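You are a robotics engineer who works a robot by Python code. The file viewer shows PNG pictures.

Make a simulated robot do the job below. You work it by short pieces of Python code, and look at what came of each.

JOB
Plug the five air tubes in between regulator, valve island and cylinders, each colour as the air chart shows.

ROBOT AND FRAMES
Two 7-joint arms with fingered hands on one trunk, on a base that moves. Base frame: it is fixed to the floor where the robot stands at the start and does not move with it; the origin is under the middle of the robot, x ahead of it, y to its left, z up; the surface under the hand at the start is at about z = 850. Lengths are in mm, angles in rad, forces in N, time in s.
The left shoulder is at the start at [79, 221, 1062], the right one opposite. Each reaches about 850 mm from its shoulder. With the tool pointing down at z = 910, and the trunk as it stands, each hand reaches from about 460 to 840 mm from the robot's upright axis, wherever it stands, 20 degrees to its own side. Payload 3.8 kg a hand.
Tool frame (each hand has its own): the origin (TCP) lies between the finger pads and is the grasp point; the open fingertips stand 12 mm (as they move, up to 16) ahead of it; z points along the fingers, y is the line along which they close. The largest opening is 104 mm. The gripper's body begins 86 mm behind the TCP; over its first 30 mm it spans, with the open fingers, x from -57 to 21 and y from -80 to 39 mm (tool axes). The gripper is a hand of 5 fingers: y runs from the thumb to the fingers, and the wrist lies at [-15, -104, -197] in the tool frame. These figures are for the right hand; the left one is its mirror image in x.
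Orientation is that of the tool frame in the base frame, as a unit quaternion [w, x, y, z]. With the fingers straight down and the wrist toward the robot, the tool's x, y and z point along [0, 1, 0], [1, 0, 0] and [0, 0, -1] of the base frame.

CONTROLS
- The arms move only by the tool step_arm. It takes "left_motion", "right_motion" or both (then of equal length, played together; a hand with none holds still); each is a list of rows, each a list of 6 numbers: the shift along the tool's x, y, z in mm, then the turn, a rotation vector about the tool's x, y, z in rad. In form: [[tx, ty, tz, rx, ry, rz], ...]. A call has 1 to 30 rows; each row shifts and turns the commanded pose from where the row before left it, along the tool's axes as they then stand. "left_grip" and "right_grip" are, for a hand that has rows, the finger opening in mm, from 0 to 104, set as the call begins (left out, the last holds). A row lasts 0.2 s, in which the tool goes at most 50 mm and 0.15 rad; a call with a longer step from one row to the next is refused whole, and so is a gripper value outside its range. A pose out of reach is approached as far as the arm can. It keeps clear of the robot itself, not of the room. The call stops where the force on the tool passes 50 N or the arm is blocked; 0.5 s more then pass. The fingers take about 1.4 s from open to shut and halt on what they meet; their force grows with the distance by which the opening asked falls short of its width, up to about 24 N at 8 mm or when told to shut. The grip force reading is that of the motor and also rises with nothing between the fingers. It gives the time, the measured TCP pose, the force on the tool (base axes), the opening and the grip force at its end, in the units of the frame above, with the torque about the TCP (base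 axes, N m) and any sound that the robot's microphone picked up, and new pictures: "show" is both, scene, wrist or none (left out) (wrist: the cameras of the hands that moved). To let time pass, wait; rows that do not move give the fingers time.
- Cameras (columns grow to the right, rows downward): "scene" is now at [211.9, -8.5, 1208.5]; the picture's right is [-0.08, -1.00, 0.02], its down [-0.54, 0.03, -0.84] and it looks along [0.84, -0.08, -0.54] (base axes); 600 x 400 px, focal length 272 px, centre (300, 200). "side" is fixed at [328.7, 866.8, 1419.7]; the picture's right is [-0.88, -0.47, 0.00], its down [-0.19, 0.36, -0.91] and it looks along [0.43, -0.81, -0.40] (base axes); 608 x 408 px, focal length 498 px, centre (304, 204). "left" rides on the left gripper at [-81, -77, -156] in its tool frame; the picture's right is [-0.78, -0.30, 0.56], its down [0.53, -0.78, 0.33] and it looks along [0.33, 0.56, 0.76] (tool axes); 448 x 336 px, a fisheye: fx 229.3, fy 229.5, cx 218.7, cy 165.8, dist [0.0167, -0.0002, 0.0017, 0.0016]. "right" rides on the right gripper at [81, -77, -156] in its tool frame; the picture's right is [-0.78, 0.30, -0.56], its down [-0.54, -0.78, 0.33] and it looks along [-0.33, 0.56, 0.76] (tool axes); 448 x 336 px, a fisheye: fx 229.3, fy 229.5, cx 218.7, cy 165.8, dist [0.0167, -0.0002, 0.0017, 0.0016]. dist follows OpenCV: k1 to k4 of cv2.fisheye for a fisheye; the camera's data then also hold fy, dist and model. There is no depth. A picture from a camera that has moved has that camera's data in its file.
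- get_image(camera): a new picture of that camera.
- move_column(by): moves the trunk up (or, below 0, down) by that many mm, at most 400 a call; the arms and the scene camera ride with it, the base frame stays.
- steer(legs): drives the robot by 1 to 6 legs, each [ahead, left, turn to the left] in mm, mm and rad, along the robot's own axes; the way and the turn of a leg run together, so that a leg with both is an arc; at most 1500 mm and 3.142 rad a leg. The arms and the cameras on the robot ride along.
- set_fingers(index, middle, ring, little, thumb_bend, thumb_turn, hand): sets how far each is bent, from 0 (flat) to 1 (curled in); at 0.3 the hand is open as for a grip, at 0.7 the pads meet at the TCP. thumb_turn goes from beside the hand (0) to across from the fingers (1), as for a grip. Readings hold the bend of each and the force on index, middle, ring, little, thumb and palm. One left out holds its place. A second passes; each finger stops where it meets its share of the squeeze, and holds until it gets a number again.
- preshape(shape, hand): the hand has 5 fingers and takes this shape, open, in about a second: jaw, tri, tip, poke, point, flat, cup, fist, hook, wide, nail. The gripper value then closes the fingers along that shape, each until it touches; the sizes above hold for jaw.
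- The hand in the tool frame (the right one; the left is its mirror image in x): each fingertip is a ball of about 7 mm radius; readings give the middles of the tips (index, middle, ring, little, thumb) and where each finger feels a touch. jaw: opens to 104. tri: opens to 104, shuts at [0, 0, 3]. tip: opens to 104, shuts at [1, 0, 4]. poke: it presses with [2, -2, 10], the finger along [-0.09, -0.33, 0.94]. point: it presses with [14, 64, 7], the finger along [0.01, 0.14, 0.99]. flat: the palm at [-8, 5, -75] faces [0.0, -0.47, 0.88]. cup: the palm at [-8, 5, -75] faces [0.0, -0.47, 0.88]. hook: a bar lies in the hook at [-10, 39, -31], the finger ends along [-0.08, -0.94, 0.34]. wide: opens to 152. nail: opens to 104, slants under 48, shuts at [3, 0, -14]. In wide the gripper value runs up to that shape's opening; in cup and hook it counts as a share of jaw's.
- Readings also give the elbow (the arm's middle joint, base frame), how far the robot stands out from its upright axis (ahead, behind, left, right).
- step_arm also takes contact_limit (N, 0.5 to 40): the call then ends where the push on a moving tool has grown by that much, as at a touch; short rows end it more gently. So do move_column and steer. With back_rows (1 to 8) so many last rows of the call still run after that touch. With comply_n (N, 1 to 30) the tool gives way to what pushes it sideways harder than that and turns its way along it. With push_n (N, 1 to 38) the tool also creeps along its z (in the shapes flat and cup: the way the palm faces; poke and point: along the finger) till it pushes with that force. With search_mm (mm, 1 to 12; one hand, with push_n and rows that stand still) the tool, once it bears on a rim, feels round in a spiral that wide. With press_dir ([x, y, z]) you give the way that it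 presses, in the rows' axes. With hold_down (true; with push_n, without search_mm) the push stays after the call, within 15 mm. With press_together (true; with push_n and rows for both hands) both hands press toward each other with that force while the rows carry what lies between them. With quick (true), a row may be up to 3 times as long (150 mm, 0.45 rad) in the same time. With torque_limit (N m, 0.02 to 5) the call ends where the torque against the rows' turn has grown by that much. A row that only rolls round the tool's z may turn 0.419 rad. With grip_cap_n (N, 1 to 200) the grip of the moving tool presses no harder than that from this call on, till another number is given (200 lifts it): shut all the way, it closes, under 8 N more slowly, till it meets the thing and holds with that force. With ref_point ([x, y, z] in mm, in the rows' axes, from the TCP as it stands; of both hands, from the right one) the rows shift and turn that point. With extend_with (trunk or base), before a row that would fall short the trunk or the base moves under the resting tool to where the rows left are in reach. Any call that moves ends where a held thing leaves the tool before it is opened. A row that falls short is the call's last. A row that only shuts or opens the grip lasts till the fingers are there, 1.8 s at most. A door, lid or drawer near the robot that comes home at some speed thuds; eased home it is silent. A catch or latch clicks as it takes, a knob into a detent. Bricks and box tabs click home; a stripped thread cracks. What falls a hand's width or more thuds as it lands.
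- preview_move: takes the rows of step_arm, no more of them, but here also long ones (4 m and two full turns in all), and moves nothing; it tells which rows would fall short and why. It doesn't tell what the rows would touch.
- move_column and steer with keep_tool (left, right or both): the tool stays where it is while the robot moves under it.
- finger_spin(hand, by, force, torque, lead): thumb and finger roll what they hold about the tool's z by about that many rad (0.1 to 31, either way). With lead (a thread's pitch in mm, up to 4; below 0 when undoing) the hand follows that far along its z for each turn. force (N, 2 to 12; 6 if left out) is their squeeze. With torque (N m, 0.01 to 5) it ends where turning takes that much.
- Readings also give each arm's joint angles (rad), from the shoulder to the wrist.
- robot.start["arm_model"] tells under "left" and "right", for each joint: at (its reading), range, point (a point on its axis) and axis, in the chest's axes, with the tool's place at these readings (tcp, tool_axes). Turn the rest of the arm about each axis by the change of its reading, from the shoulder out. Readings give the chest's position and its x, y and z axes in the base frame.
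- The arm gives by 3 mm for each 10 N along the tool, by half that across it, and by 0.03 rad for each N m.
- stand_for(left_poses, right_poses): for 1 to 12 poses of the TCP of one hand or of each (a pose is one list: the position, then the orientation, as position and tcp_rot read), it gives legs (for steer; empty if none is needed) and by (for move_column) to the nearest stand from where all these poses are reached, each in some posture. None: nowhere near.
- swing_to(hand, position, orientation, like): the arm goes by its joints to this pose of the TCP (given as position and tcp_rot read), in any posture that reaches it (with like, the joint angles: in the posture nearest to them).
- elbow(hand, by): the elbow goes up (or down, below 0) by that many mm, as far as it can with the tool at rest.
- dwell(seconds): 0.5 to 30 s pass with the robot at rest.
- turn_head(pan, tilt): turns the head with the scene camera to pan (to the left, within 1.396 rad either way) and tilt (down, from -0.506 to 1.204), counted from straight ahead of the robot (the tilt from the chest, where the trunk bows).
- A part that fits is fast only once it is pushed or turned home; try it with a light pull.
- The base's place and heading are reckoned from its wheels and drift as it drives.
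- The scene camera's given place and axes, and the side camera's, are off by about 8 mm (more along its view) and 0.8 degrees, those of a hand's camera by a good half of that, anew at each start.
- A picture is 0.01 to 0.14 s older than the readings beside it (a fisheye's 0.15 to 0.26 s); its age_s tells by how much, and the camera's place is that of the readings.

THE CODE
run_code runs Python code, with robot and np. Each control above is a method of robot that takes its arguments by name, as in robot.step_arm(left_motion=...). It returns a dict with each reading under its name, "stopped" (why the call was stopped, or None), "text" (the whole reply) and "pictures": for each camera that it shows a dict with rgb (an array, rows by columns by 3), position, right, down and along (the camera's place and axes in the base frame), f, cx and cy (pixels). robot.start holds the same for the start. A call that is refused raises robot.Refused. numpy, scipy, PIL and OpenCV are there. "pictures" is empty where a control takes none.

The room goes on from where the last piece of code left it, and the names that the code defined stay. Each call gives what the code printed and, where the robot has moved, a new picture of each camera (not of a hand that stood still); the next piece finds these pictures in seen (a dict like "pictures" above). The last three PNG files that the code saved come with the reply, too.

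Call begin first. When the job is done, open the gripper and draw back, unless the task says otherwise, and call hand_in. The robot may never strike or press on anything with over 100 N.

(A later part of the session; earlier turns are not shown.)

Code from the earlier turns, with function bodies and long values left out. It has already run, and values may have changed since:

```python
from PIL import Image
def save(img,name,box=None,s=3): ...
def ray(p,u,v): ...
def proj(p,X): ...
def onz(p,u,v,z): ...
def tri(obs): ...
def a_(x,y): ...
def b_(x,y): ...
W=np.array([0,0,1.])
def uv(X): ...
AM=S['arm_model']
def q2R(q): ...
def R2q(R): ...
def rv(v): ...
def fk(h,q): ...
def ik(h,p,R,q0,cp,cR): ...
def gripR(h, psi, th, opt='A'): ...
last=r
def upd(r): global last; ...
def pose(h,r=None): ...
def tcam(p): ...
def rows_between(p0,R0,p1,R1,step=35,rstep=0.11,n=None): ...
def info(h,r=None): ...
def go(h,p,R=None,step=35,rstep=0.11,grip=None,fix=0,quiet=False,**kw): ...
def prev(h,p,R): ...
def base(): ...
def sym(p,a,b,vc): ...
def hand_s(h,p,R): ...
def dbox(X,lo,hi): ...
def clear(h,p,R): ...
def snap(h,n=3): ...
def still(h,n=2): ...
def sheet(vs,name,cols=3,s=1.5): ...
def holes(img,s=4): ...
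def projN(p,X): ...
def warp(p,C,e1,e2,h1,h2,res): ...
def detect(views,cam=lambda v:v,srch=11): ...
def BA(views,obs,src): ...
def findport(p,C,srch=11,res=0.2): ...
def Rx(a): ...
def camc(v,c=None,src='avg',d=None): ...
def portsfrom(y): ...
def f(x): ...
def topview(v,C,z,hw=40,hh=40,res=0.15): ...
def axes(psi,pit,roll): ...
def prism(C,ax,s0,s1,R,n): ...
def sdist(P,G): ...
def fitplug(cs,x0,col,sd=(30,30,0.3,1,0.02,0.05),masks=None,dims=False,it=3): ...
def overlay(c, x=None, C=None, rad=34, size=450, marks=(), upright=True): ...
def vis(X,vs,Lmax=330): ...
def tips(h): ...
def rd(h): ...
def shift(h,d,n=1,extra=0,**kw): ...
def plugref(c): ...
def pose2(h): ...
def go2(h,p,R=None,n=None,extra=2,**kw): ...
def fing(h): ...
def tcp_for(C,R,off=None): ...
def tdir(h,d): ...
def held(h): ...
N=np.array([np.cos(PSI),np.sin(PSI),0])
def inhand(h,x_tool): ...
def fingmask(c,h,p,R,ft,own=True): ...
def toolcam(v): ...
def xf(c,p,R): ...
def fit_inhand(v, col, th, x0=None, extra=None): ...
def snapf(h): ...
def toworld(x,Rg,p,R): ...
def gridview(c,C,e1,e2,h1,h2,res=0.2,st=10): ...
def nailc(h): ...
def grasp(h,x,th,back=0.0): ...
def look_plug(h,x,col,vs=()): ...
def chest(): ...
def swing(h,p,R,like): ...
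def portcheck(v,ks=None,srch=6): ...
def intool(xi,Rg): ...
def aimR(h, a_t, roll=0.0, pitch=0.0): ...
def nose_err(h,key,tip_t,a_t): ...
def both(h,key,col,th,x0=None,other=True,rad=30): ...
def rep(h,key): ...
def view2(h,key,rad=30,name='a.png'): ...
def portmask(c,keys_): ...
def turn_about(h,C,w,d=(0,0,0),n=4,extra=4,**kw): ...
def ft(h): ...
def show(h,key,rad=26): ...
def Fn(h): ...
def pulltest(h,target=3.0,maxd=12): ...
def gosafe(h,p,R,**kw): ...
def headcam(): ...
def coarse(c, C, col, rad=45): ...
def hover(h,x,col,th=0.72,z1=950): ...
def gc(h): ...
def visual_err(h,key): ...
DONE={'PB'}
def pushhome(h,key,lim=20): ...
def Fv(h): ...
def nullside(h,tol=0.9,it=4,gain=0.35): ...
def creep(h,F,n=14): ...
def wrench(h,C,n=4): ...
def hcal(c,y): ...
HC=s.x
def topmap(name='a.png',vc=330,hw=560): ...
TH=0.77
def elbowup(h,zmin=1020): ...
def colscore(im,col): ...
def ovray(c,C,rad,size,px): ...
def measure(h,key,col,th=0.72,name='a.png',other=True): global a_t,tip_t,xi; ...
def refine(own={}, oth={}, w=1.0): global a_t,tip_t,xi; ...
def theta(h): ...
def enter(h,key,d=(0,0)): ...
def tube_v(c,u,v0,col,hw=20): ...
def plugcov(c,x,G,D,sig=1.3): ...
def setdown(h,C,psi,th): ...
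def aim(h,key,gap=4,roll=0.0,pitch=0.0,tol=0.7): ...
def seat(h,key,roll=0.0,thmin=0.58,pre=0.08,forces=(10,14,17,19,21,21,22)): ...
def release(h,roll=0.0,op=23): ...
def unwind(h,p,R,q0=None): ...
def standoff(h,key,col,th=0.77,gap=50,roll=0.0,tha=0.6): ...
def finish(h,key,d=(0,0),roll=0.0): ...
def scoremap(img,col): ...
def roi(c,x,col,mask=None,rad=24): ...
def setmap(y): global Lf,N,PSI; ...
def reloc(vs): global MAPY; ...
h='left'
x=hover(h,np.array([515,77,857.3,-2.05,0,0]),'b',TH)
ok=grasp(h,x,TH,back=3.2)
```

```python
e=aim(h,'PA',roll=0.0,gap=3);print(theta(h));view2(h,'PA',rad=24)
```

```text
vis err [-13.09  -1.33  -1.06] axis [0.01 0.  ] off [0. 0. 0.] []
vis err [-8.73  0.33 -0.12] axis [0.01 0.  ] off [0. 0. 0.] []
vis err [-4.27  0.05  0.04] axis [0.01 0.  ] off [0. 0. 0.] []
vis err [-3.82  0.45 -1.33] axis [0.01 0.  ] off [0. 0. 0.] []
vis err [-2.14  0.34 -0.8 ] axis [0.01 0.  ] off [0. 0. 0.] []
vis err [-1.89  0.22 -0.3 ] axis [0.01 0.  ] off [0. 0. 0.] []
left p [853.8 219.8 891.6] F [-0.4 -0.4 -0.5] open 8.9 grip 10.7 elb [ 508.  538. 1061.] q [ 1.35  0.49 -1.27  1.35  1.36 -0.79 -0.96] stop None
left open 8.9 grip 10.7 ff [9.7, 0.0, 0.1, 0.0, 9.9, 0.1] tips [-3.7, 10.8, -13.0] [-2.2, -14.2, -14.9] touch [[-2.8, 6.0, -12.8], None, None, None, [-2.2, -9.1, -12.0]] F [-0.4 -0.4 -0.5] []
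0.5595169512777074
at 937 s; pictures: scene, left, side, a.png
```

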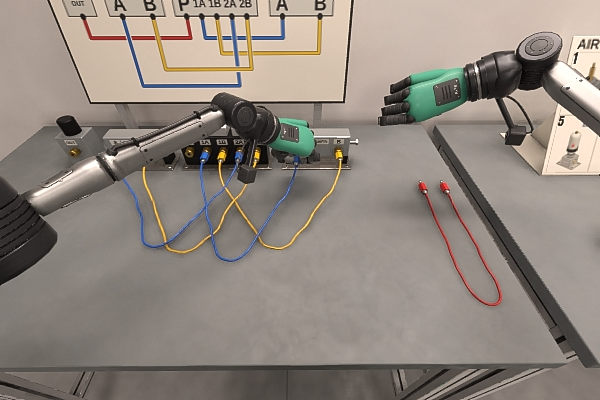

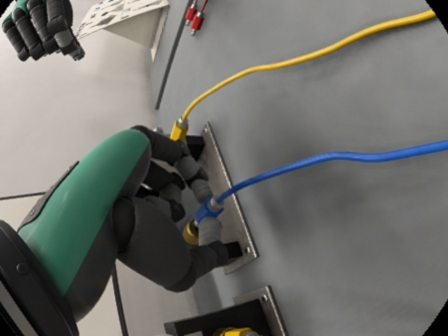

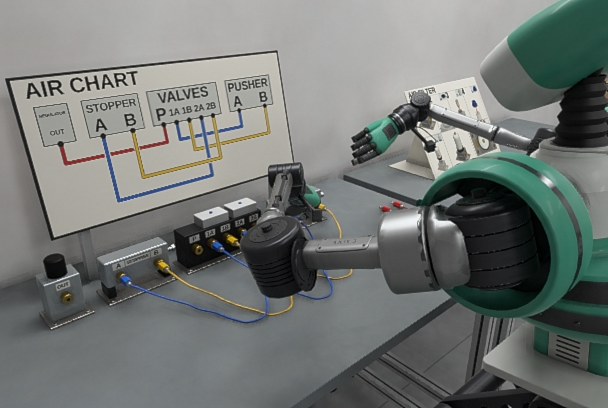

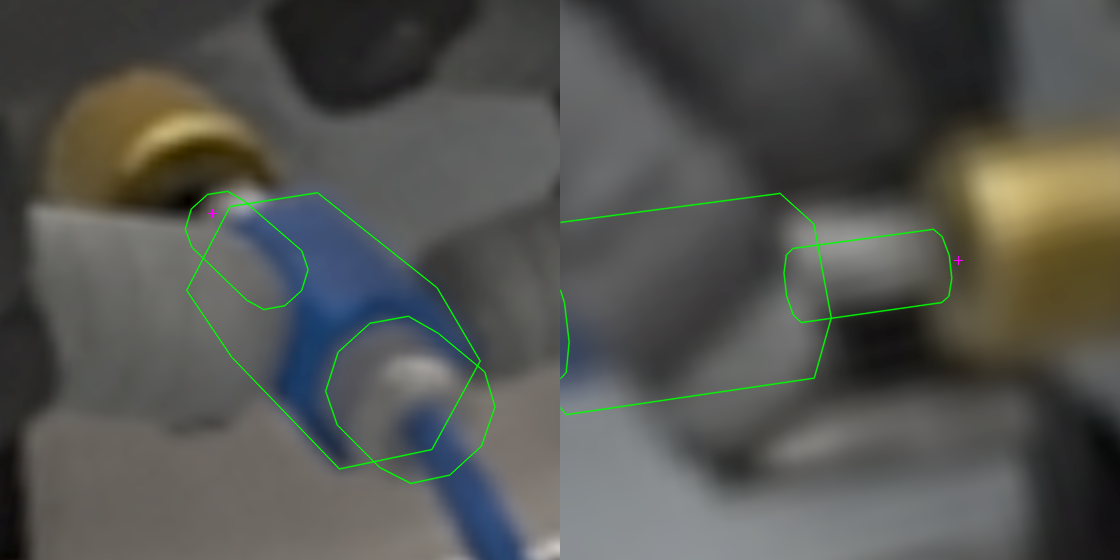

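```python
ok=finish(h,'PA',(0.6,0.0),0.0);print(ok,DONE)
```

```text
nose [ 7.7 -0.  -0.3] F [ 0.3  1.  -1.2] open 8.8 ff [16.9, 0.0, 0.0, 0.0, 17.7, 0.0] ["stopped in row 13 (left hand): the force on the tool changed by as much as was asked; the commanded pose now lies on the row's line, as far along as the tool got"]
F [-1.6 -1.8 -1.6] M [ 0.01  0.05 -0.01] ff 18.0 19.3 mid [851.4 219.8 902.9] []
left open 8.5 grip 18.9 ff [18.0, 0.0, 0.1, 0.1, 19.3, 0.0] tips [-4.3, 10.9, -14.4] [-3.5, -13.4, -15.2] touch [[-1.6, 6.1, -11.2], None, None, None, [-3.9, -9.2, -10.7]] F [-1.1 -0.8 -0.7] []
F [-1.5 -1.5 -3.1] M [ 0.04  0.01 -0.05] ff 20.4 21.3 mid [851.3 221.1 902.5] []
F [-5.8 -2.1 -3.1] M [ 0.01 -0.02 -0.04] ff 21.3 22.1 mid [854.6 221.  902.1] []
  F [-8.3 -1.6 -3.5] M [ -7. -40. -10.] th 0.55
F [-11.8  -0.6  -3.6] M [-0.02 -0.09  0.  ] ff 23.2 26.2 mid [857.2 219.7 902.1] []
  F [-12.4  -0.5  -4.2] M [-10. -12.   3.] th 0.57
F [-14.3   1.   -4.2] M [ 0.05 -0.16 -0.02] ff 21.4 24.1 mid [862.7 220.8 900.9] ['heard: snap']
SNAP True
left open 8.6 grip 23.5 ff [21.4, 0.0, 0.0, 0.1, 24.1, 0.0] tips [-4.8, 10.0, -13.6] [-5.6, -12.5, -14.6] touch [[-2.2, 6.0, -11.2], None, None, None, [-4.1, -8.2, -12.2]] F [-14.    0.9  -2.8] ['heard: snap']
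back 2.5 F -8.9; back 5.0 F -4.8; back 7.5 F -0.2; back 8.7 F 2.5; back 9.4 F 3.1; HOLDS
F [ 3.2 -2.1 -4.6] M [ 0.03  0.06 -0.03] ff 21.6 23.2 mid [861.9 220.3 900.2] []
left open 24.3 grip 0.0 ff [0.1, 0.1, 0.0, 0.1, 0.0, 0.1] tips [-2.6, 19.1, -13.9] [-3.3, -20.0, -14.6] touch None F [-0.2  0.2  0.5] []
F [-0.8  0.4 -0.4] M [ 0.   -0.01  0.01] ff 0.1 0.0 mid [848.9 219.7 925. ] []
left p [819.2 219.5 960.1] F [-0.2  0.6 -0.2] open 24.3 grip 0.0 elb [ 501.  558. 1078.] q [ 1.4   0.58 -1.19  1.54  1.39 -0.93 -0.94] stop None
True {'A2', 'B1', 'B2', 'PB', 'PA', 'SB', 'SA', 'A1'}
at 970 s; pictures: scene, left, side, a.png
```

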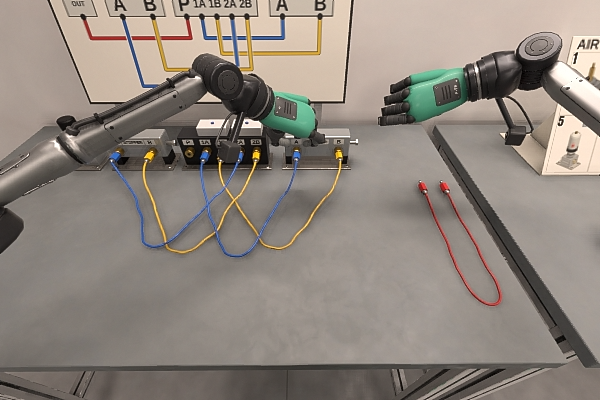

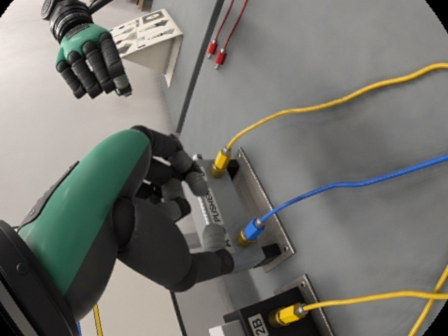

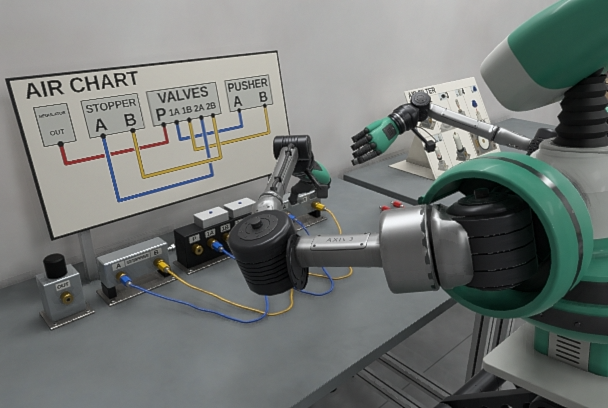

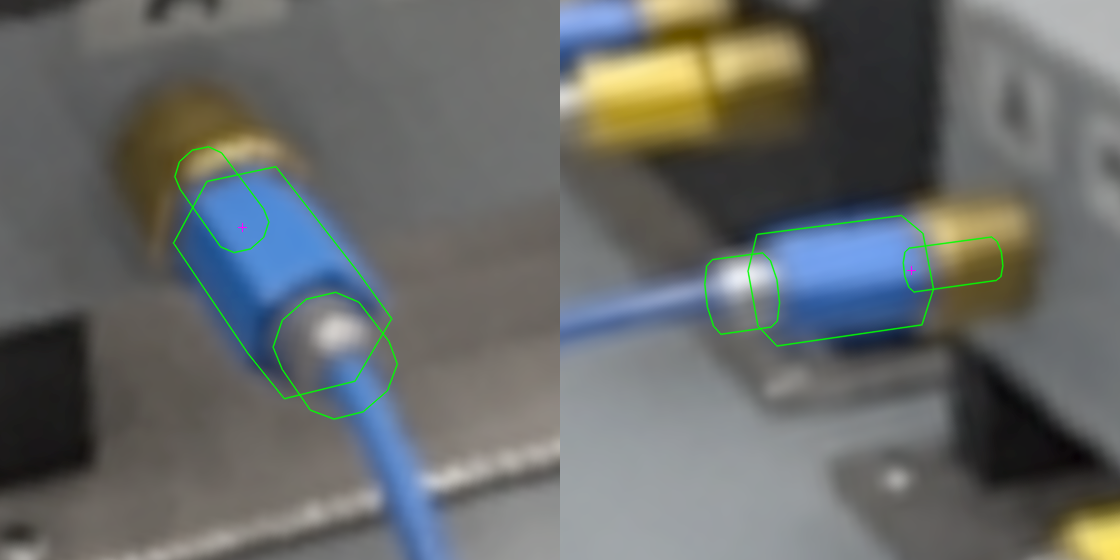

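```python
for hh,C in [('left',[812,-72]),('right',[812,-123])]:
    Rr=gripR(hh,0.0,TH)
    for z in (950,857):
        p=tcp_for([C[0],C[1],z],Rr,nailc(hh))
        print(hh,z,prev(hh,p,Rr)['text'][:330])
        q,e,pts=ik(hh,p,Rr,np.array(last[hh+'_joint angles']),*chest());print(q.round(2),round(e,2),pts[3].round(0),pts[5].round(0))
print(AM['left']['range'])
```

```text
left 950 every row is in reach
left fingertips at the last pose, as now bent (base frame): [[721.0, -382.0, 951.0], [715.0, -355.0, 983.0], [722.0, -354.0, 1000.0], [727.0, -355.0, 1013.0], [734.0, -345.0, 951.0]]
[ 1.53 -0.3  -1.47  0.79  0.98 -0.65 -0.57] 0.02 [ 519.  309. 1104.] [ 697.   32. 1094.]
left 857 every row is in reach
left fingertips at the last pose, as now bent (base frame): [[721.0, -382.0, 858.0], [715.0, -355.0, 890.0], [722.0, -354.0, 907.0], [726.0, -355.0, 920.0], [734.0, -345.0, 858.0]]
[ 1.38 -0.35 -1.57  0.64  0.94 -0.46 -0.58] 3.39 [ 502.  295. 1065.] [ 695.   36. 1000.]
right 950 every row is in reach
right fingertips at the last pose, as now bent (base frame): [[719.0, -394.0, 950.0], [695.0, -410.0, 982.0], [701.0, -415.0, 998.0], [703.0, -417.0, 1011.0], [704.0, -430.0, 951.0]]
[ 1.12  1.19 -0.97  1.5   2.   -0.84 -1.83] 0.0 [ 372. -281. 1090.] [ 697. -227. 1094.]
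right 857 every row is in reach
right fingertips at the last pose, as now bent (base frame): [[720.0, -394.0, 857.0], [696.0, -410.0, 888.0], [701.0, -415.0, 905.0], [704.0, -417.0, 918.0], [705.0, -430.0, 858.0]]
[ 0.96  1.11 -0.99  1.4   2.07 -0.72 -2.04] 0.0 [ 376. -270. 1059.] [ 697. -227. 1001.]
[[-1.15192, 2.96706], [-0.40143, 2.56563], [-2.56563, 2.56563], [0.03491, 2.51327], [-2.86234, 2.86234], [-2.00713, 2.00713], [-3.00197, 3.00197]]
at 970 s; pictures: scene, side
```

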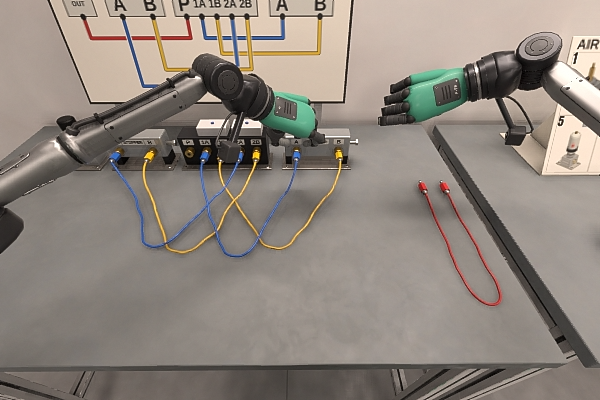

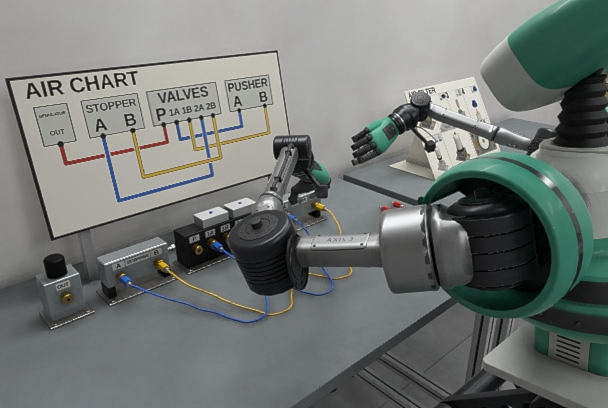

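```python
gosafe('left',[760,260,1010],gripR('left',0.0,0.77))
gosafe('right',[740,-160,1090],gripR('right',0.0,0.77))
r=upd(robot.steer(legs=[[0,-110,0]]));print(r['stopped'],base())
c=topmap(vc=100,hw=400)
```

```text
left p [ 761.   261.  1011.4] F [ 0.  -0.1  0.4] open 24.3 grip 0.0 elb [ 452.  629. 1094.] q [ 1.37  0.88 -1.16  1.99  1.19 -0.86 -0.72] stop None
right p [ 739.7 -160.8 1089.6] F [-0.7  0.9  0.5] open 23.1 grip 0.1 elb [ 303. -308. 1146.] q [ 1.17  1.49 -0.74  1.74  2.13 -1.06 -1.68] stop None
None (array([204.6,  93.6]), 0.006, array([ 212. ,   91.1, 1155.8]), array([ 0.92, -0.36, -0.14]))
at 975 s; pictures: scene, right, left, side, a.png
```

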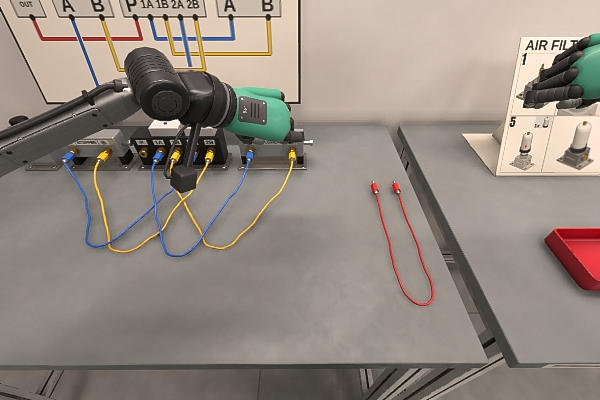

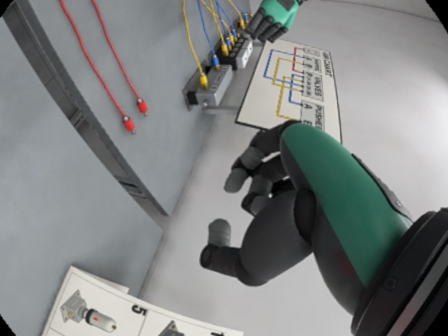

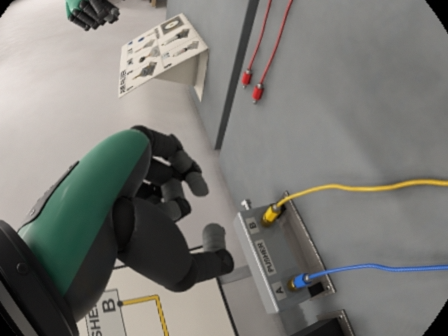

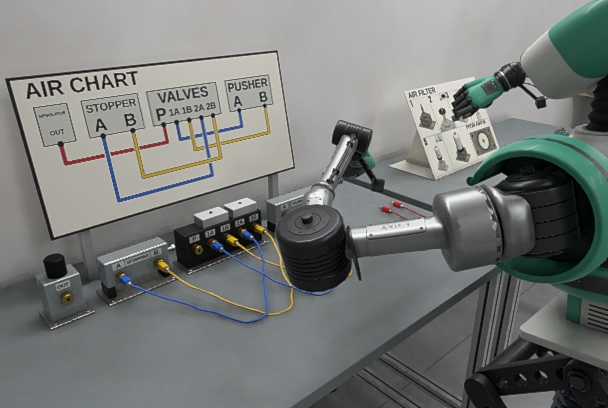

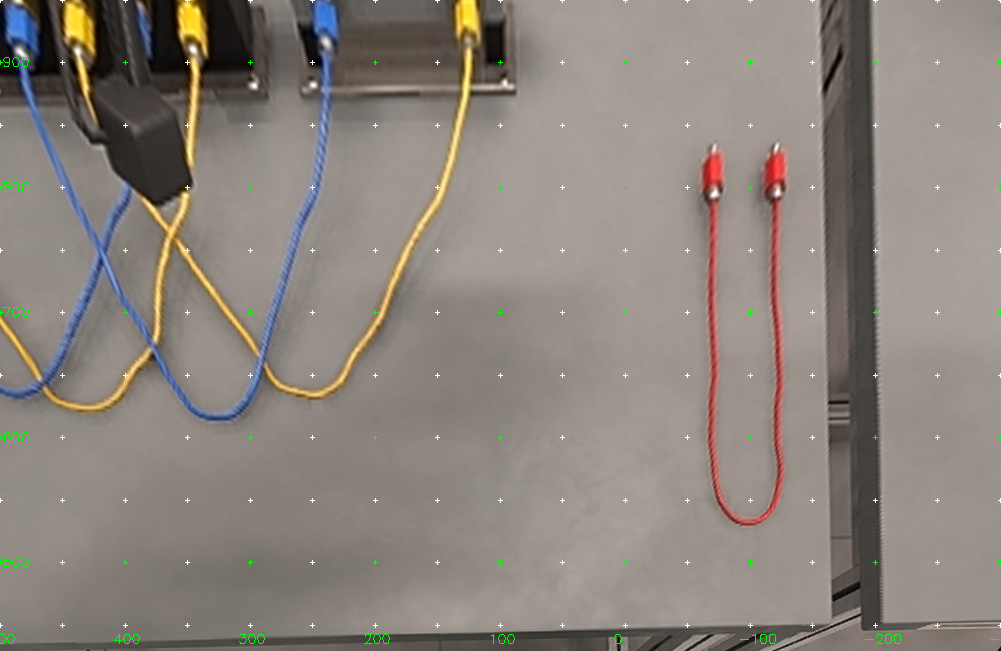

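```python
h='left'
upd(robot.step_arm(left_motion=[[0]*6]*3,left_grip=27.5))
x=hover(h,np.array([812,-70,857.3,0.0,0,0]),'r',TH)
elbowup(h,1020);fing(h)
```

```text
left p [821.3 -69.3 938.2] F [-0.6  0.5  0.4] open 27.8 grip 0.2 elb [ 530.  319. 1063.] q [ 1.38  0.11 -1.32  1.31  0.84 -0.78 -0.57] stop None
port offsets (v,z) {}
far [804.63 -66.69 857.3   -0.    -0.    -0.02] 0.1
left p [817.6 -69.1 878.9] F [ 0.5 -0.4 -0.2] open 27.8 grip 0.0 elb [ 519.  317. 1036.] q [ 1.28  0.12 -1.36  1.28  0.75 -0.69 -0.56] stop None
plug [804.53 -67.57 857.3    0.01  -0.    -0.03] 0.158
left open 27.8 grip 0.0 ff [0.0, 0.0, 0.0, 0.0, 0.0, 0.0] tips [-2.4, 21.3, -14.4] [-1.9, -22.2, -14.4] touch None F [ 0.2 -0.3 -0.5] []
at 980 s; pictures: scene, left, side, a.png
```

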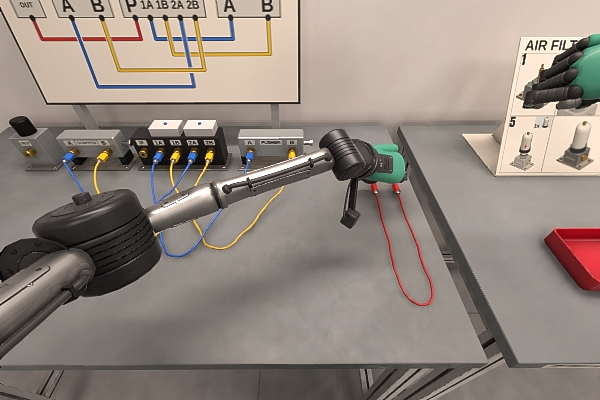

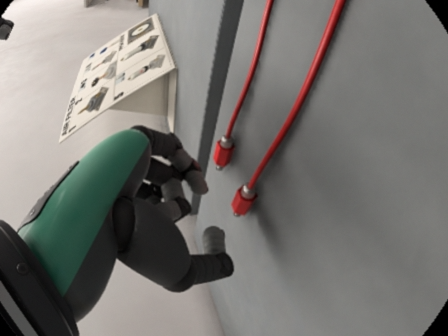

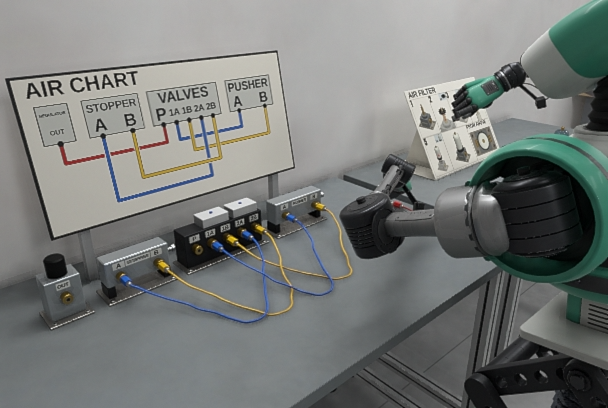

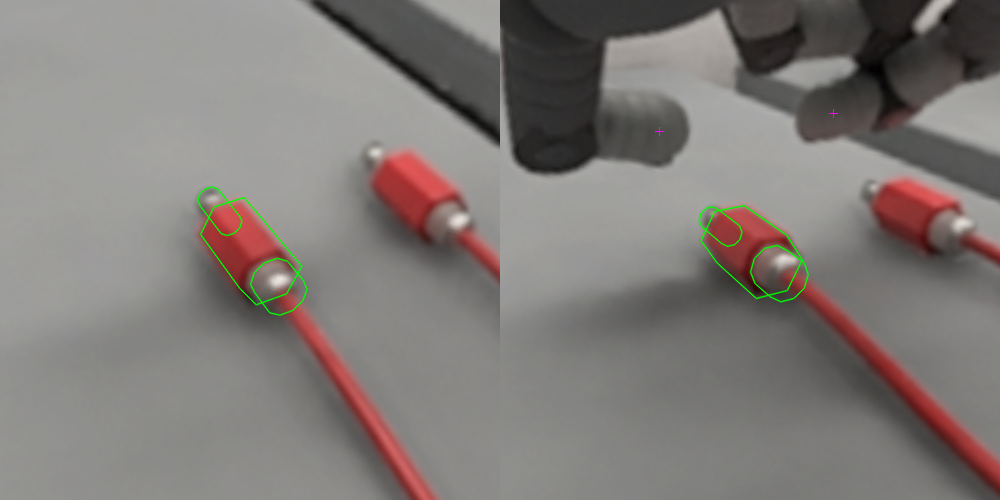

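```python
ok=grasp(h,x,TH,back=3.5);print(ok);info(h)
if ok:
    shift(h,W*30,n=5);fing(h)
    v=snapf(h);xi,e,c,Rg,mid=fit_inhand(v,'r',TH);print(xi,e,mid)
    sheet([overlay(c,xi,rad=28,size=560)],'b.png',1,1)
    for C,ps in [([780,10,915],0.15),([730,110,935],0.3)]:
        R=gripR(h,ps,0.75)
        gosafe(h,tcp_for(C,R,gc(h)),R,step=12,rstep=0.06);fing(h)
        assert held(h)
    c=topmap(vc=100,hw=400)
```

```text
err [ 0.9   0.61 -0.18]
left open 27.8 grip 0.2 ff [1.5, 0.1, 0.1, 0.0, 0.0, 0.0] tips [-2.4, 21.3, -14.4] [-1.9, -22.2, -14.4] touch [[-5.9, 17.1, -7.6], None, None, None, None] F [-0.2 -0.1  1.5] []
[858.79 859.38] stopped in row 12 (left hand): the force on the tool changed by as much as was asked; the commanded pose now lies on the row's line, as far along as the tool got
left open 11.7 grip 5.2 ff [7.5, 0.0, 0.0, 0.0, 5.2, 0.0] tips [-3.9, 11.7, -14.1] [-2.8, -14.0, -15.0] touch [[-4.5, 7.7, -10.6], None, None, None, [-3.0, -8.5, -12.7]] F [0.5 0.9 3. ] []
left open 11.4 grip 3.4 ff [2.8, 0.1, 0.0, 0.1, 2.7, 0.0] tips [-2.5, 11.9, -13.5] [-2.6, -14.8, -15.1] touch [[-2.8, 7.0, -13.1], None, None, None, [-4.0, -9.3, -12.3]] F [-0.9 -0.  -0.4] []
left open 10.7 grip 10.6 ff [9.6, 0.1, 0.1, 0.0, 9.4, 0.0] tips [-2.6, 10.8, -13.8] [-2.6, -13.8, -15.3] touch [[-0.8, 7.5, -12.2], None, None, None, [-0.8, -8.8, -8.4]] F [ 0.3  0.2 -0.2] []
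True
left p [814.9 -68.1 858.6] F [ 0.3  0.2 -0.2] open 10.7 grip 10.6 elb [ 515.  316. 1026.] q [ 1.25  0.11 -1.37  1.27  0.69 -0.67 -0.53] stop None
left open 10.7 grip 10.6 ff [9.7, 0.0, 0.1, 0.0, 9.4, 0.1] tips [-2.6, 10.8, -13.8] [-2.6, -13.8, -15.3] touch [[-1.3, 7.0, -11.7], None, None, None, [-0.9, -9.6, -9.2]] F [-0.2  0.1  1.1] []
[-8.05  1.49  6.56 -0.03  0.04 -0.09] 0.10158109539020468 [-12.     1.5    8.64]
left p [792.4  11.8 909.8] F [ 0.   0.2 -1.4] open 10.6 grip 10.7 elb [ 508.  391. 1029.] q [ 1.24  0.36 -1.27  1.65  0.62 -0.9  -0.35] stop None
left open 10.6 grip 10.7 ff [9.5, 0.1, 0.0, 0.0, 9.2, 0.0] tips [-2.6, 10.8, -13.8] [-2.6, -13.8, -15.3] touch [[-0.8, 7.5, -12.3], None, None, None, [-0.5, -8.8, -9.4]] F [ 0.   0.2 -1.4] []
left p [743.7 110.3 926.9] F [ 0.3  1.3 -0.6] open 9.9 grip 10.4 elb [ 466.  475. 1034.] q [ 1.17  0.68 -1.21  2.04  0.54 -1.05 -0.16] stop None
left open 9.9 grip 10.4 ff [10.2, 0.1, 0.0, 0.0, 10.1, 0.0] tips [-4.8, 12.1, -12.4] [-2.1, -14.1, -15.6] touch [[-2.8, 7.1, -12.8], None, None, None, [-0.9, -8.3, -9.7]] F [ 0.3  1.3 -0.6] []
at 997 s; pictures: scene, left, side, b.png, a.png
```

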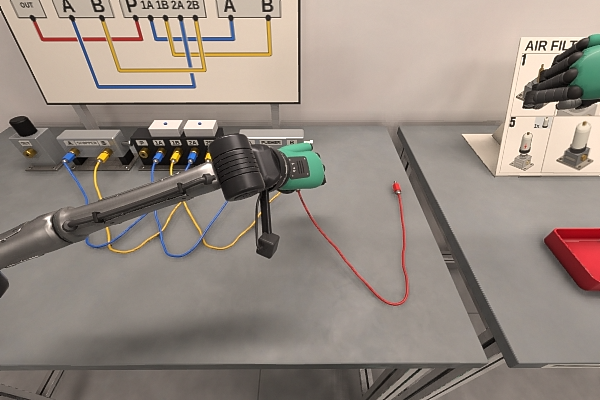

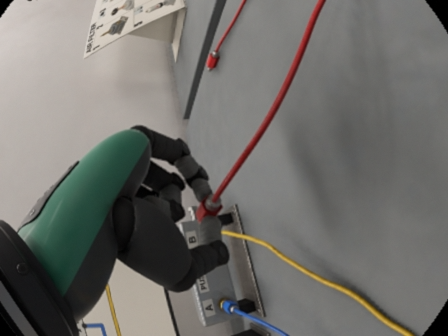

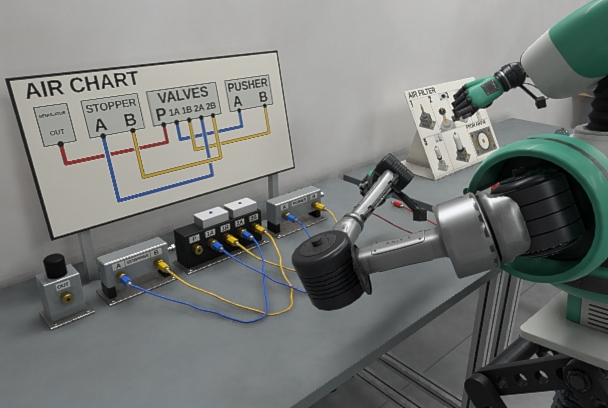

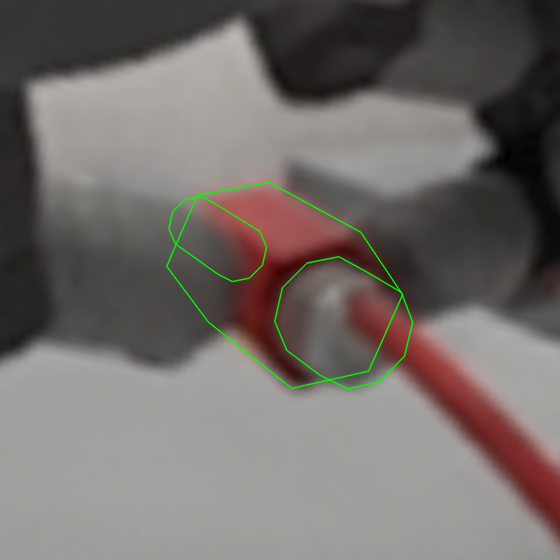

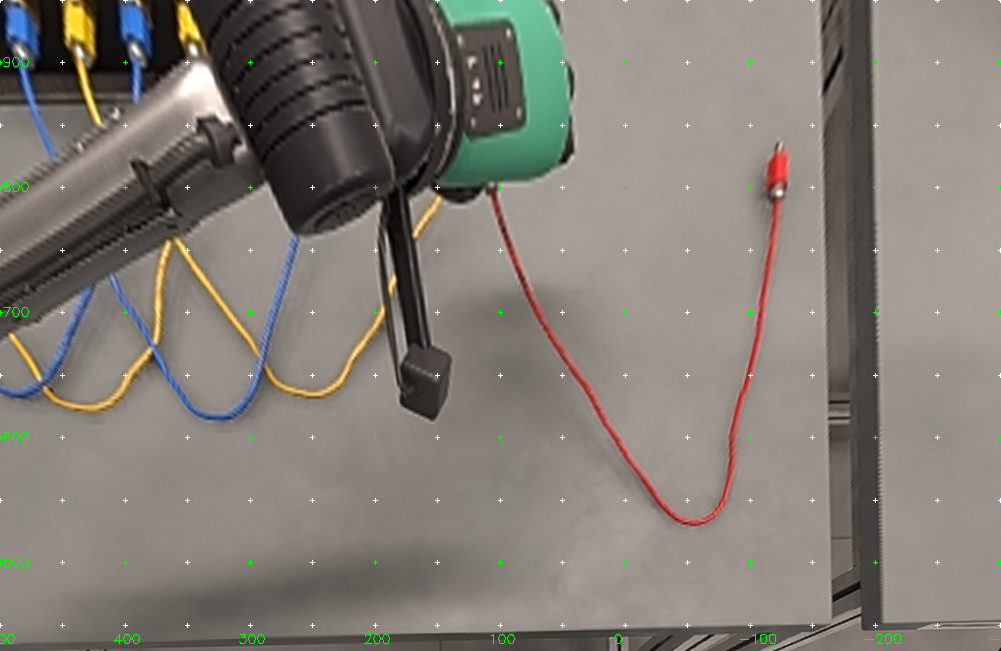

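```python
h='right'
upd(robot.step_arm(right_motion=[[0]*6]*3,right_grip=27.5))
x=hover(h,np.array([807,-119,857.3,-0.05,0,0]),'r',TH)
elbowup(h,1020);fing(h);fing('left')
```

```text
right p [ 818.1 -119.   938.8] F [-0.2 -0.2 -0.6] open 26.8 grip 0.1 elb [ 397. -371. 1074.] q [ 1.1   1.07 -0.99  1.74  1.55 -0.71 -1.31] stop None
port offsets (v,z) {}
far [ 804.36 -120.85  857.3    -0.06   -0.     -0.  ] 0.136
right p [ 815.9 -120.8  878.7] F [ 0.6 -0.1  0. ] open 26.8 grip 0.0 elb [ 390. -368. 1052.] q [ 1.    1.04 -1.01  1.69  1.52 -0.61 -1.38] stop None
plug [ 804.12 -120.55  857.3    -0.05   -0.      0.02] 0.143
right open 26.8 grip 0.0 ff [0.0, 0.1, 0.0, 0.0, 0.0, 0.0] tips [1.9, 20.8, -14.2] [1.6, -21.1, -14.9] touch None F [ 0.4  0.1 -0.2] []
left open 9.7 grip 10.8 ff [8.9, 0.0, 0.0, 0.0, 8.8, 0.1] tips [-2.4, 10.9, -13.3] [-4.8, -13.7, -15.6] touch [[-2.4, 7.0, -12.9], None, None, None, [-2.1, -8.0, -10.9]] F [ 0.3  0.2 -0.4] []
at 1002 s; pictures: scene, right, side, a.png
```

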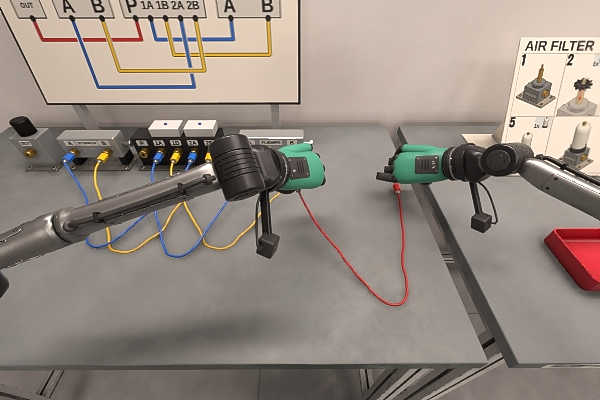

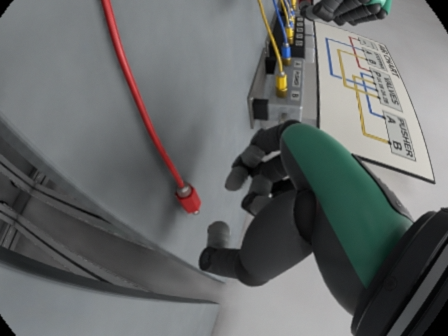

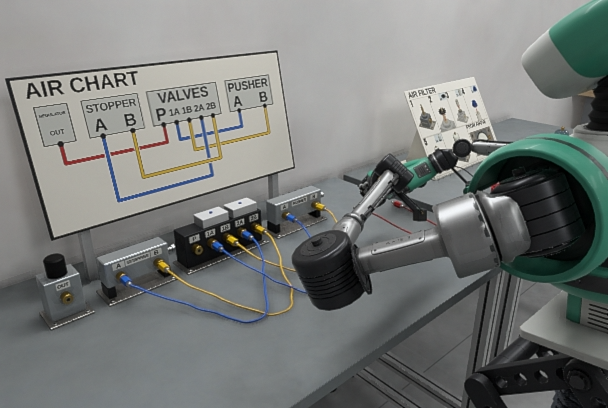

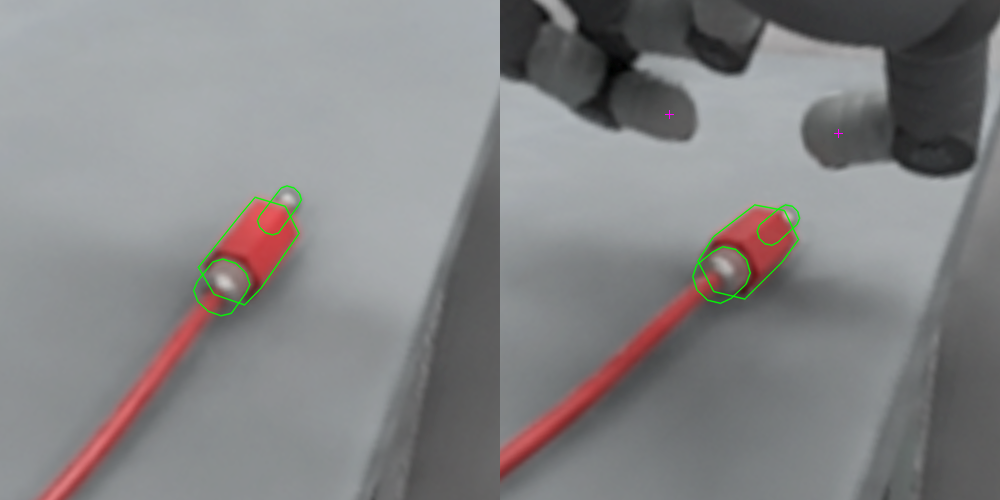

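```python
ok=grasp(h,x,TH,back=3.5);print(ok);info(h)
if ok:
    shift(h,W*30,n=5);fing(h)
    v=snapf(h);xi,e,c,Rg,mid=fit_inhand(v,'r',TH);print(xi,e,mid)
    sheet([overlay(c,xi,rad=28,size=560)],'b.png',1,1)
fing('left')
```

```text
err [-1.38  0.14 -1.01]
right open 27.0 grip 0.0 ff [0.4, 0.0, 0.0, 0.0, 1.0, 0.0] tips [1.9, 20.8, -14.2] [1.5, -21.3, -15.8] touch [[6.5, 16.2, -7.1], None, None, None, [6.4, -16.0, -7.4]] F [1.1 0.2 1.6] []
[857.97 859.4 ] stopped in row 12 (right hand): the force on the tool changed by as much as was asked; the commanded pose now lies on the row's line, as far along as the tool got
right open 11.6 grip 4.5 ff [6.6, 0.0, 0.0, 0.0, 5.6, 0.0] tips [3.2, 11.5, -14.6] [3.3, -14.5, -14.8] touch [[4.3, 6.9, -11.1], None, None, None, [4.0, -8.6, -11.9]] F [-0.8 -0.6  4. ] []
right open 12.1 grip 3.0 ff [2.9, 0.0, 0.1, 0.1, 2.9, 0.0] tips [2.7, 12.3, -14.5] [3.1, -14.3, -15.0] touch [[4.0, 7.0, -12.0], None, None, None, [2.6, -8.9, -12.0]] F [ 0.1 -0.1 -0.3] []
right open 9.2 grip 11.1 ff [9.8, 0.1, 0.0, 0.0, 9.5, 0.0] tips [3.5, 11.3, -12.5] [2.8, -14.4, -14.5] touch [[2.3, 5.4, -11.5], None, None, None, [2.6, -9.2, -10.7]] F [-0.1 -0.5  0.1] []
True
right p [ 811.  -121.1  858.1] F [-0.1 -0.5  0.1] open 9.2 grip 11.1 elb [ 391. -368. 1045.] q [ 0.95  1.03 -1.01  1.68  1.54 -0.57 -1.43] stop None
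right open 9.2 grip 11.0 ff [9.8, 0.0, 0.0, 0.0, 9.4, 0.0] tips [3.5, 11.3, -12.5] [2.8, -14.4, -14.5] touch [[1.8, 5.7, -12.2], None, None, None, [2.0, -8.9, -11.4]] F [0.5 0.4 0. ] []
[-5.74 -1.5   7.26 -0.01  0.08 -0.95] 0.11732194531467173 [-11.66  -1.55   7.5 ]
left open 9.7 grip 10.4 ff [9.5, 0.0, 0.1, 0.0, 9.4, 0.0] tips [-2.4, 10.9, -13.3] [-3.1, -14.2, -14.6] touch [[-1.2, 7.0, -11.6], None, None, None, [-2.1, -7.9, -9.6]] F [ 0.2 -0.7  0.8] []
at 1015 s; pictures: scene, right, side, b.png
```

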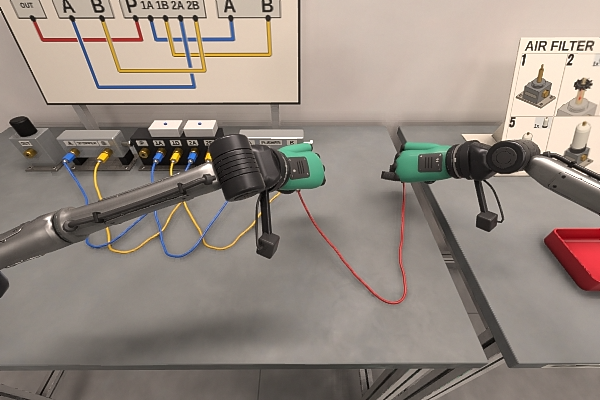

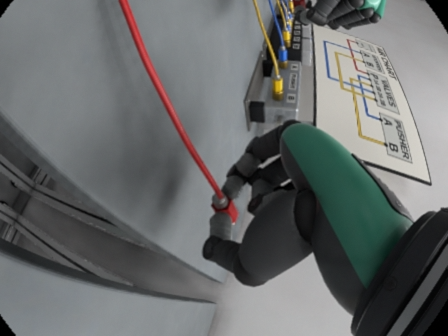

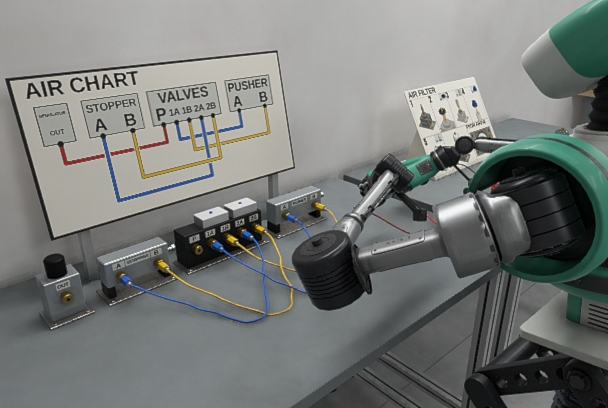

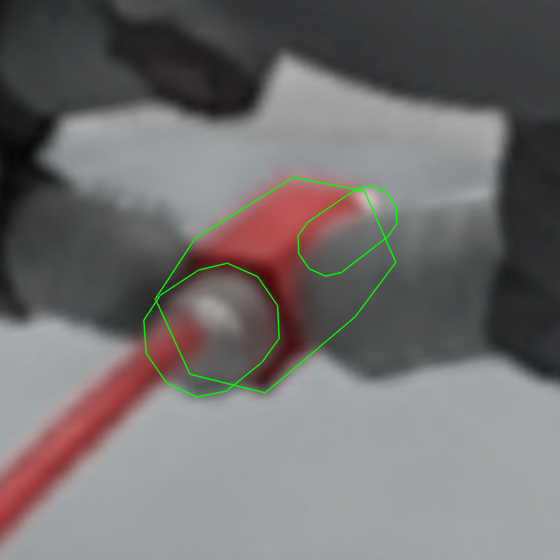

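```python
def goboth(CL,psL,thL,CR,psR,thR,step=10,rstep=0.04,rollL=0,rollR=0):
    RL=rv(N*rollL)@gripR('left',psL,thL);RR=rv(N*rollR)@gripR('right',psR,thR)
    pL=tcp_for(CL,RL,gc('left'));pR=tcp_for(CR,RR,gc('right'))
    for hh,p,R in [('left',pL,RL),('right',pR,RR)]:
        t=prev(hh,p,R)['text']
        assert t.startswith('every'),t[:300]
    a=pose('left');b=pose('right')
    n=max(len(rows_between(*a,pL,RL,step,rstep)),len(rows_between(*b,pR,RR,step,rstep)))
    rl=rows_between(*a,pL,RL,n=n);rr=rows_between(*b,pR,RR,n=n)
    while rl:
        r=upd(robot.step_arm(left_motion=rl[:30],right_motion=rr[:30]));rl=rl[30:];rr=rr[30:]
        if r['stopped']: print(r['stopped']);break
    info('left');info('right');fing('left');fing('right')
goboth([720,190,1030],0.1,0.95,[740,-110,1030],-0.1,0.95)
goboth([730,260,1140],0.1,1.2,[730,-70,1140],-0.1,1.2)
```

```text
left p [ 732.5  190.  1025.8] F [ 0.5 -1.3  0.3] open 9.7 grip 10.7 elb [ 406.  556. 1091.] q [ 1.25  1.07 -1.08  2.25  0.88 -0.82 -0.51] stop None
right p [ 754.1 -112.1 1025.4] F [ 0.2 -0.1 -0.4] open 9.1 grip 10.3 elb [ 338. -408. 1108.] q [ 1.04  1.32 -0.85  2.15  1.29 -0.64 -0.95] stop None
left open 9.7 grip 10.7 ff [9.1, 0.0, 0.0, 0.0, 9.2, 0.0] tips [-2.4, 10.9, -13.3] [-3.1, -14.2, -14.6] touch [[-1.5, 7.5, -12.0], None, None, None, [-2.5, -8.2, -9.6]] F [ 0.5 -1.3  0.3] []
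right open 9.1 grip 10.3 ff [9.5, 0.1, 0.0, 0.0, 9.2, 0.0] tips [3.5, 11.3, -12.5] [2.8, -14.4, -14.5] touch [[2.3, 5.7, -11.9], None, None, None, [1.6, -9.1, -10.4]] F [ 0.2 -0.1 -0.4] []
left p [ 743.6  262.6 1138.6] F [0.5 0.5 0.1] open 9.6 grip 11.3 elb [ 347.  590. 1135.] q [ 1.38  1.31 -0.98  2.28  1.09 -0.67 -0.74] stop None
right p [ 743.5  -67.1 1140.4] F [ 0.5  0.7 -0.9] open 9.2 grip 10.8 elb [ 366. -398. 1118.] q [ 1.22  1.24 -0.8   2.29  1.05 -0.76 -0.74] stop None
left open 9.6 grip 11.3 ff [8.9, 0.0, 0.1, 0.1, 8.8, 0.0] tips [-2.4, 10.9, -13.3] [-3.1, -14.2, -14.6] touch [[-0.6, 7.6, -12.4], None, None, None, [-2.0, -7.8, -10.0]] F [0.5 0.5 0.1] []
right open 9.2 grip 10.8 ff [9.5, 0.1, 0.0, 0.0, 9.4, 0.0] tips [3.5, 11.3, -12.5] [2.8, -14.4, -14.5] touch [[3.3, 5.8, -11.0], None, None, None, [2.7, -9.5, -11.1]] F [ 0.5  0.7 -0.9] []
at 1022 s; pictures: scene, right, left, side
```

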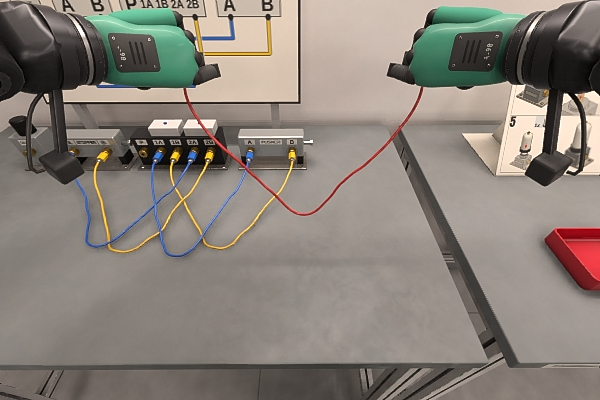

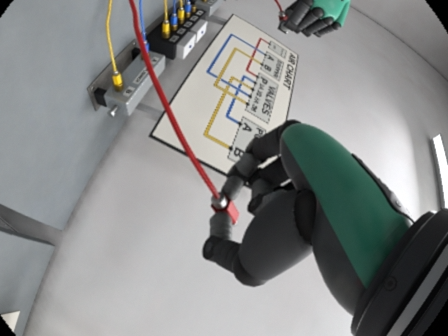

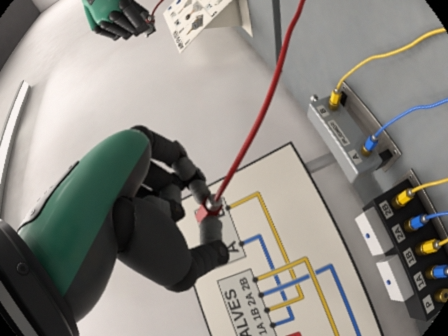

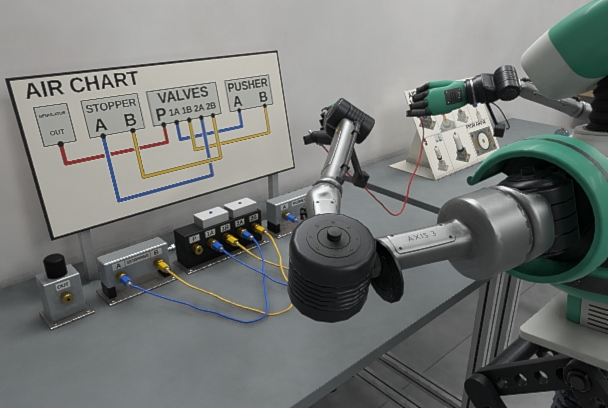

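```python
cs=hcal(snap('scene'),HC);cd=snap('side')
try: print(tri([(cs,(304,214)),(cd,(396,215))]))
except Exception as e: print(e)
r=upd(robot.turn_head(pan=1.2,tilt=0.8));Image.fromarray(r['pictures']['scene']['rgb']).save('a.png')
r=upd(robot.turn_head(pan=0,tilt=0.65));print(r['text'][-900:])
```

```text
not enough values to unpack (expected 3, got 2)
right_position: [665.2, -336.8, 1138.7]
right_tcp_rot: [0.548, 0.193, 0.803, -0.131]
right_wrist_force: [-0.3, 1.1, -0.2]
right_wrist_torque: [-0.03, -0.04, -0.03]
right_opening: 9.2
right_grip_force: 11.1
right_shape: nail
right_bend: [0.74, 1.0, 1.0, 1.0, 0.5, 1.0]
right_finger forces: [9.6, 0.1, 0.0, 0.0, 9.4, 0.0]
right_fingertips: [[3.5, 11.3, -12.5], [-7.9, -2.4, -59.7], [-25.0, -4.2, -64.9], [-36.9, -6.2, -69.6], [2.8, -14.4, -14.5]]
right_touch: [[2.8, 5.9, -12.0], -, -, -, [2.2, -8.7, -10.4]]
right_joint angles: [1.222, 1.243, -0.796, 2.286, 1.052, -0.75, -0.74]
right_elbow: [194.1, -505.0, 1116.0]
trunk travel left (down, up): [-229.0, 227.0]
robot x, y, heading: [224.8, 12.5, -0.368]
stands out: [540.0, 360.0, 569.0, 565.0]
chest position: [230.8, 6.6, 1156.7]
chest axes: [[0.9234, -0.3584, -0.1373], [0.3618, 0.9322, 0.0], [0.128, -0.0497, 0.9905]]
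head pan, tilt: [0.0, 0.649]
at 1025 s; pictures: scene, side, a.png
```

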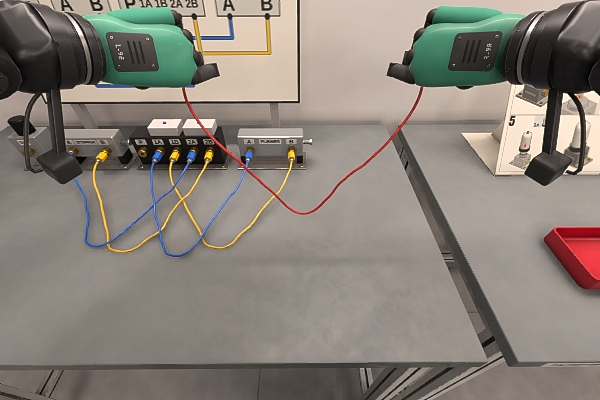

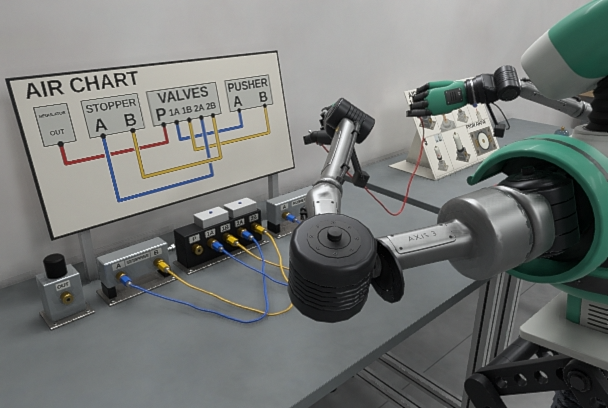

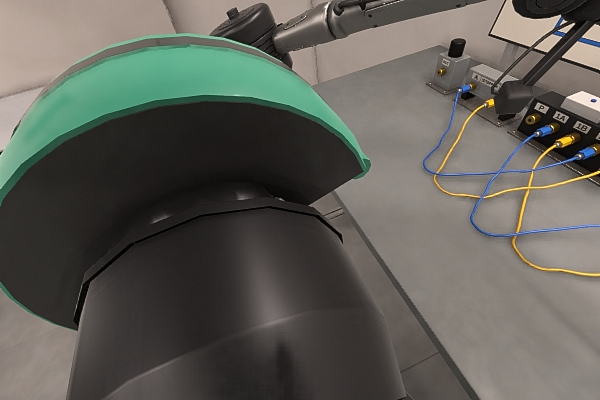

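```python
print(tri([(cs,304,214),(cd,396,215)]))
r=upd(robot.turn_head(pan=1.39,tilt=0.05));Image.fromarray(r['pictures']['scene']['rgb']).save('a.png');cl=tcam(r['pictures']['scene'])
r=upd(robot.turn_head(pan=0,tilt=0.65))
Image.fromarray(robot.start['pictures']['scene']['rgb']).save('b.png')
```

```text
(array([643.84,  90.17, 934.77]), array([3.85, 3.85]))
at 1029 s; pictures: scene, side, a.png, b.png
```

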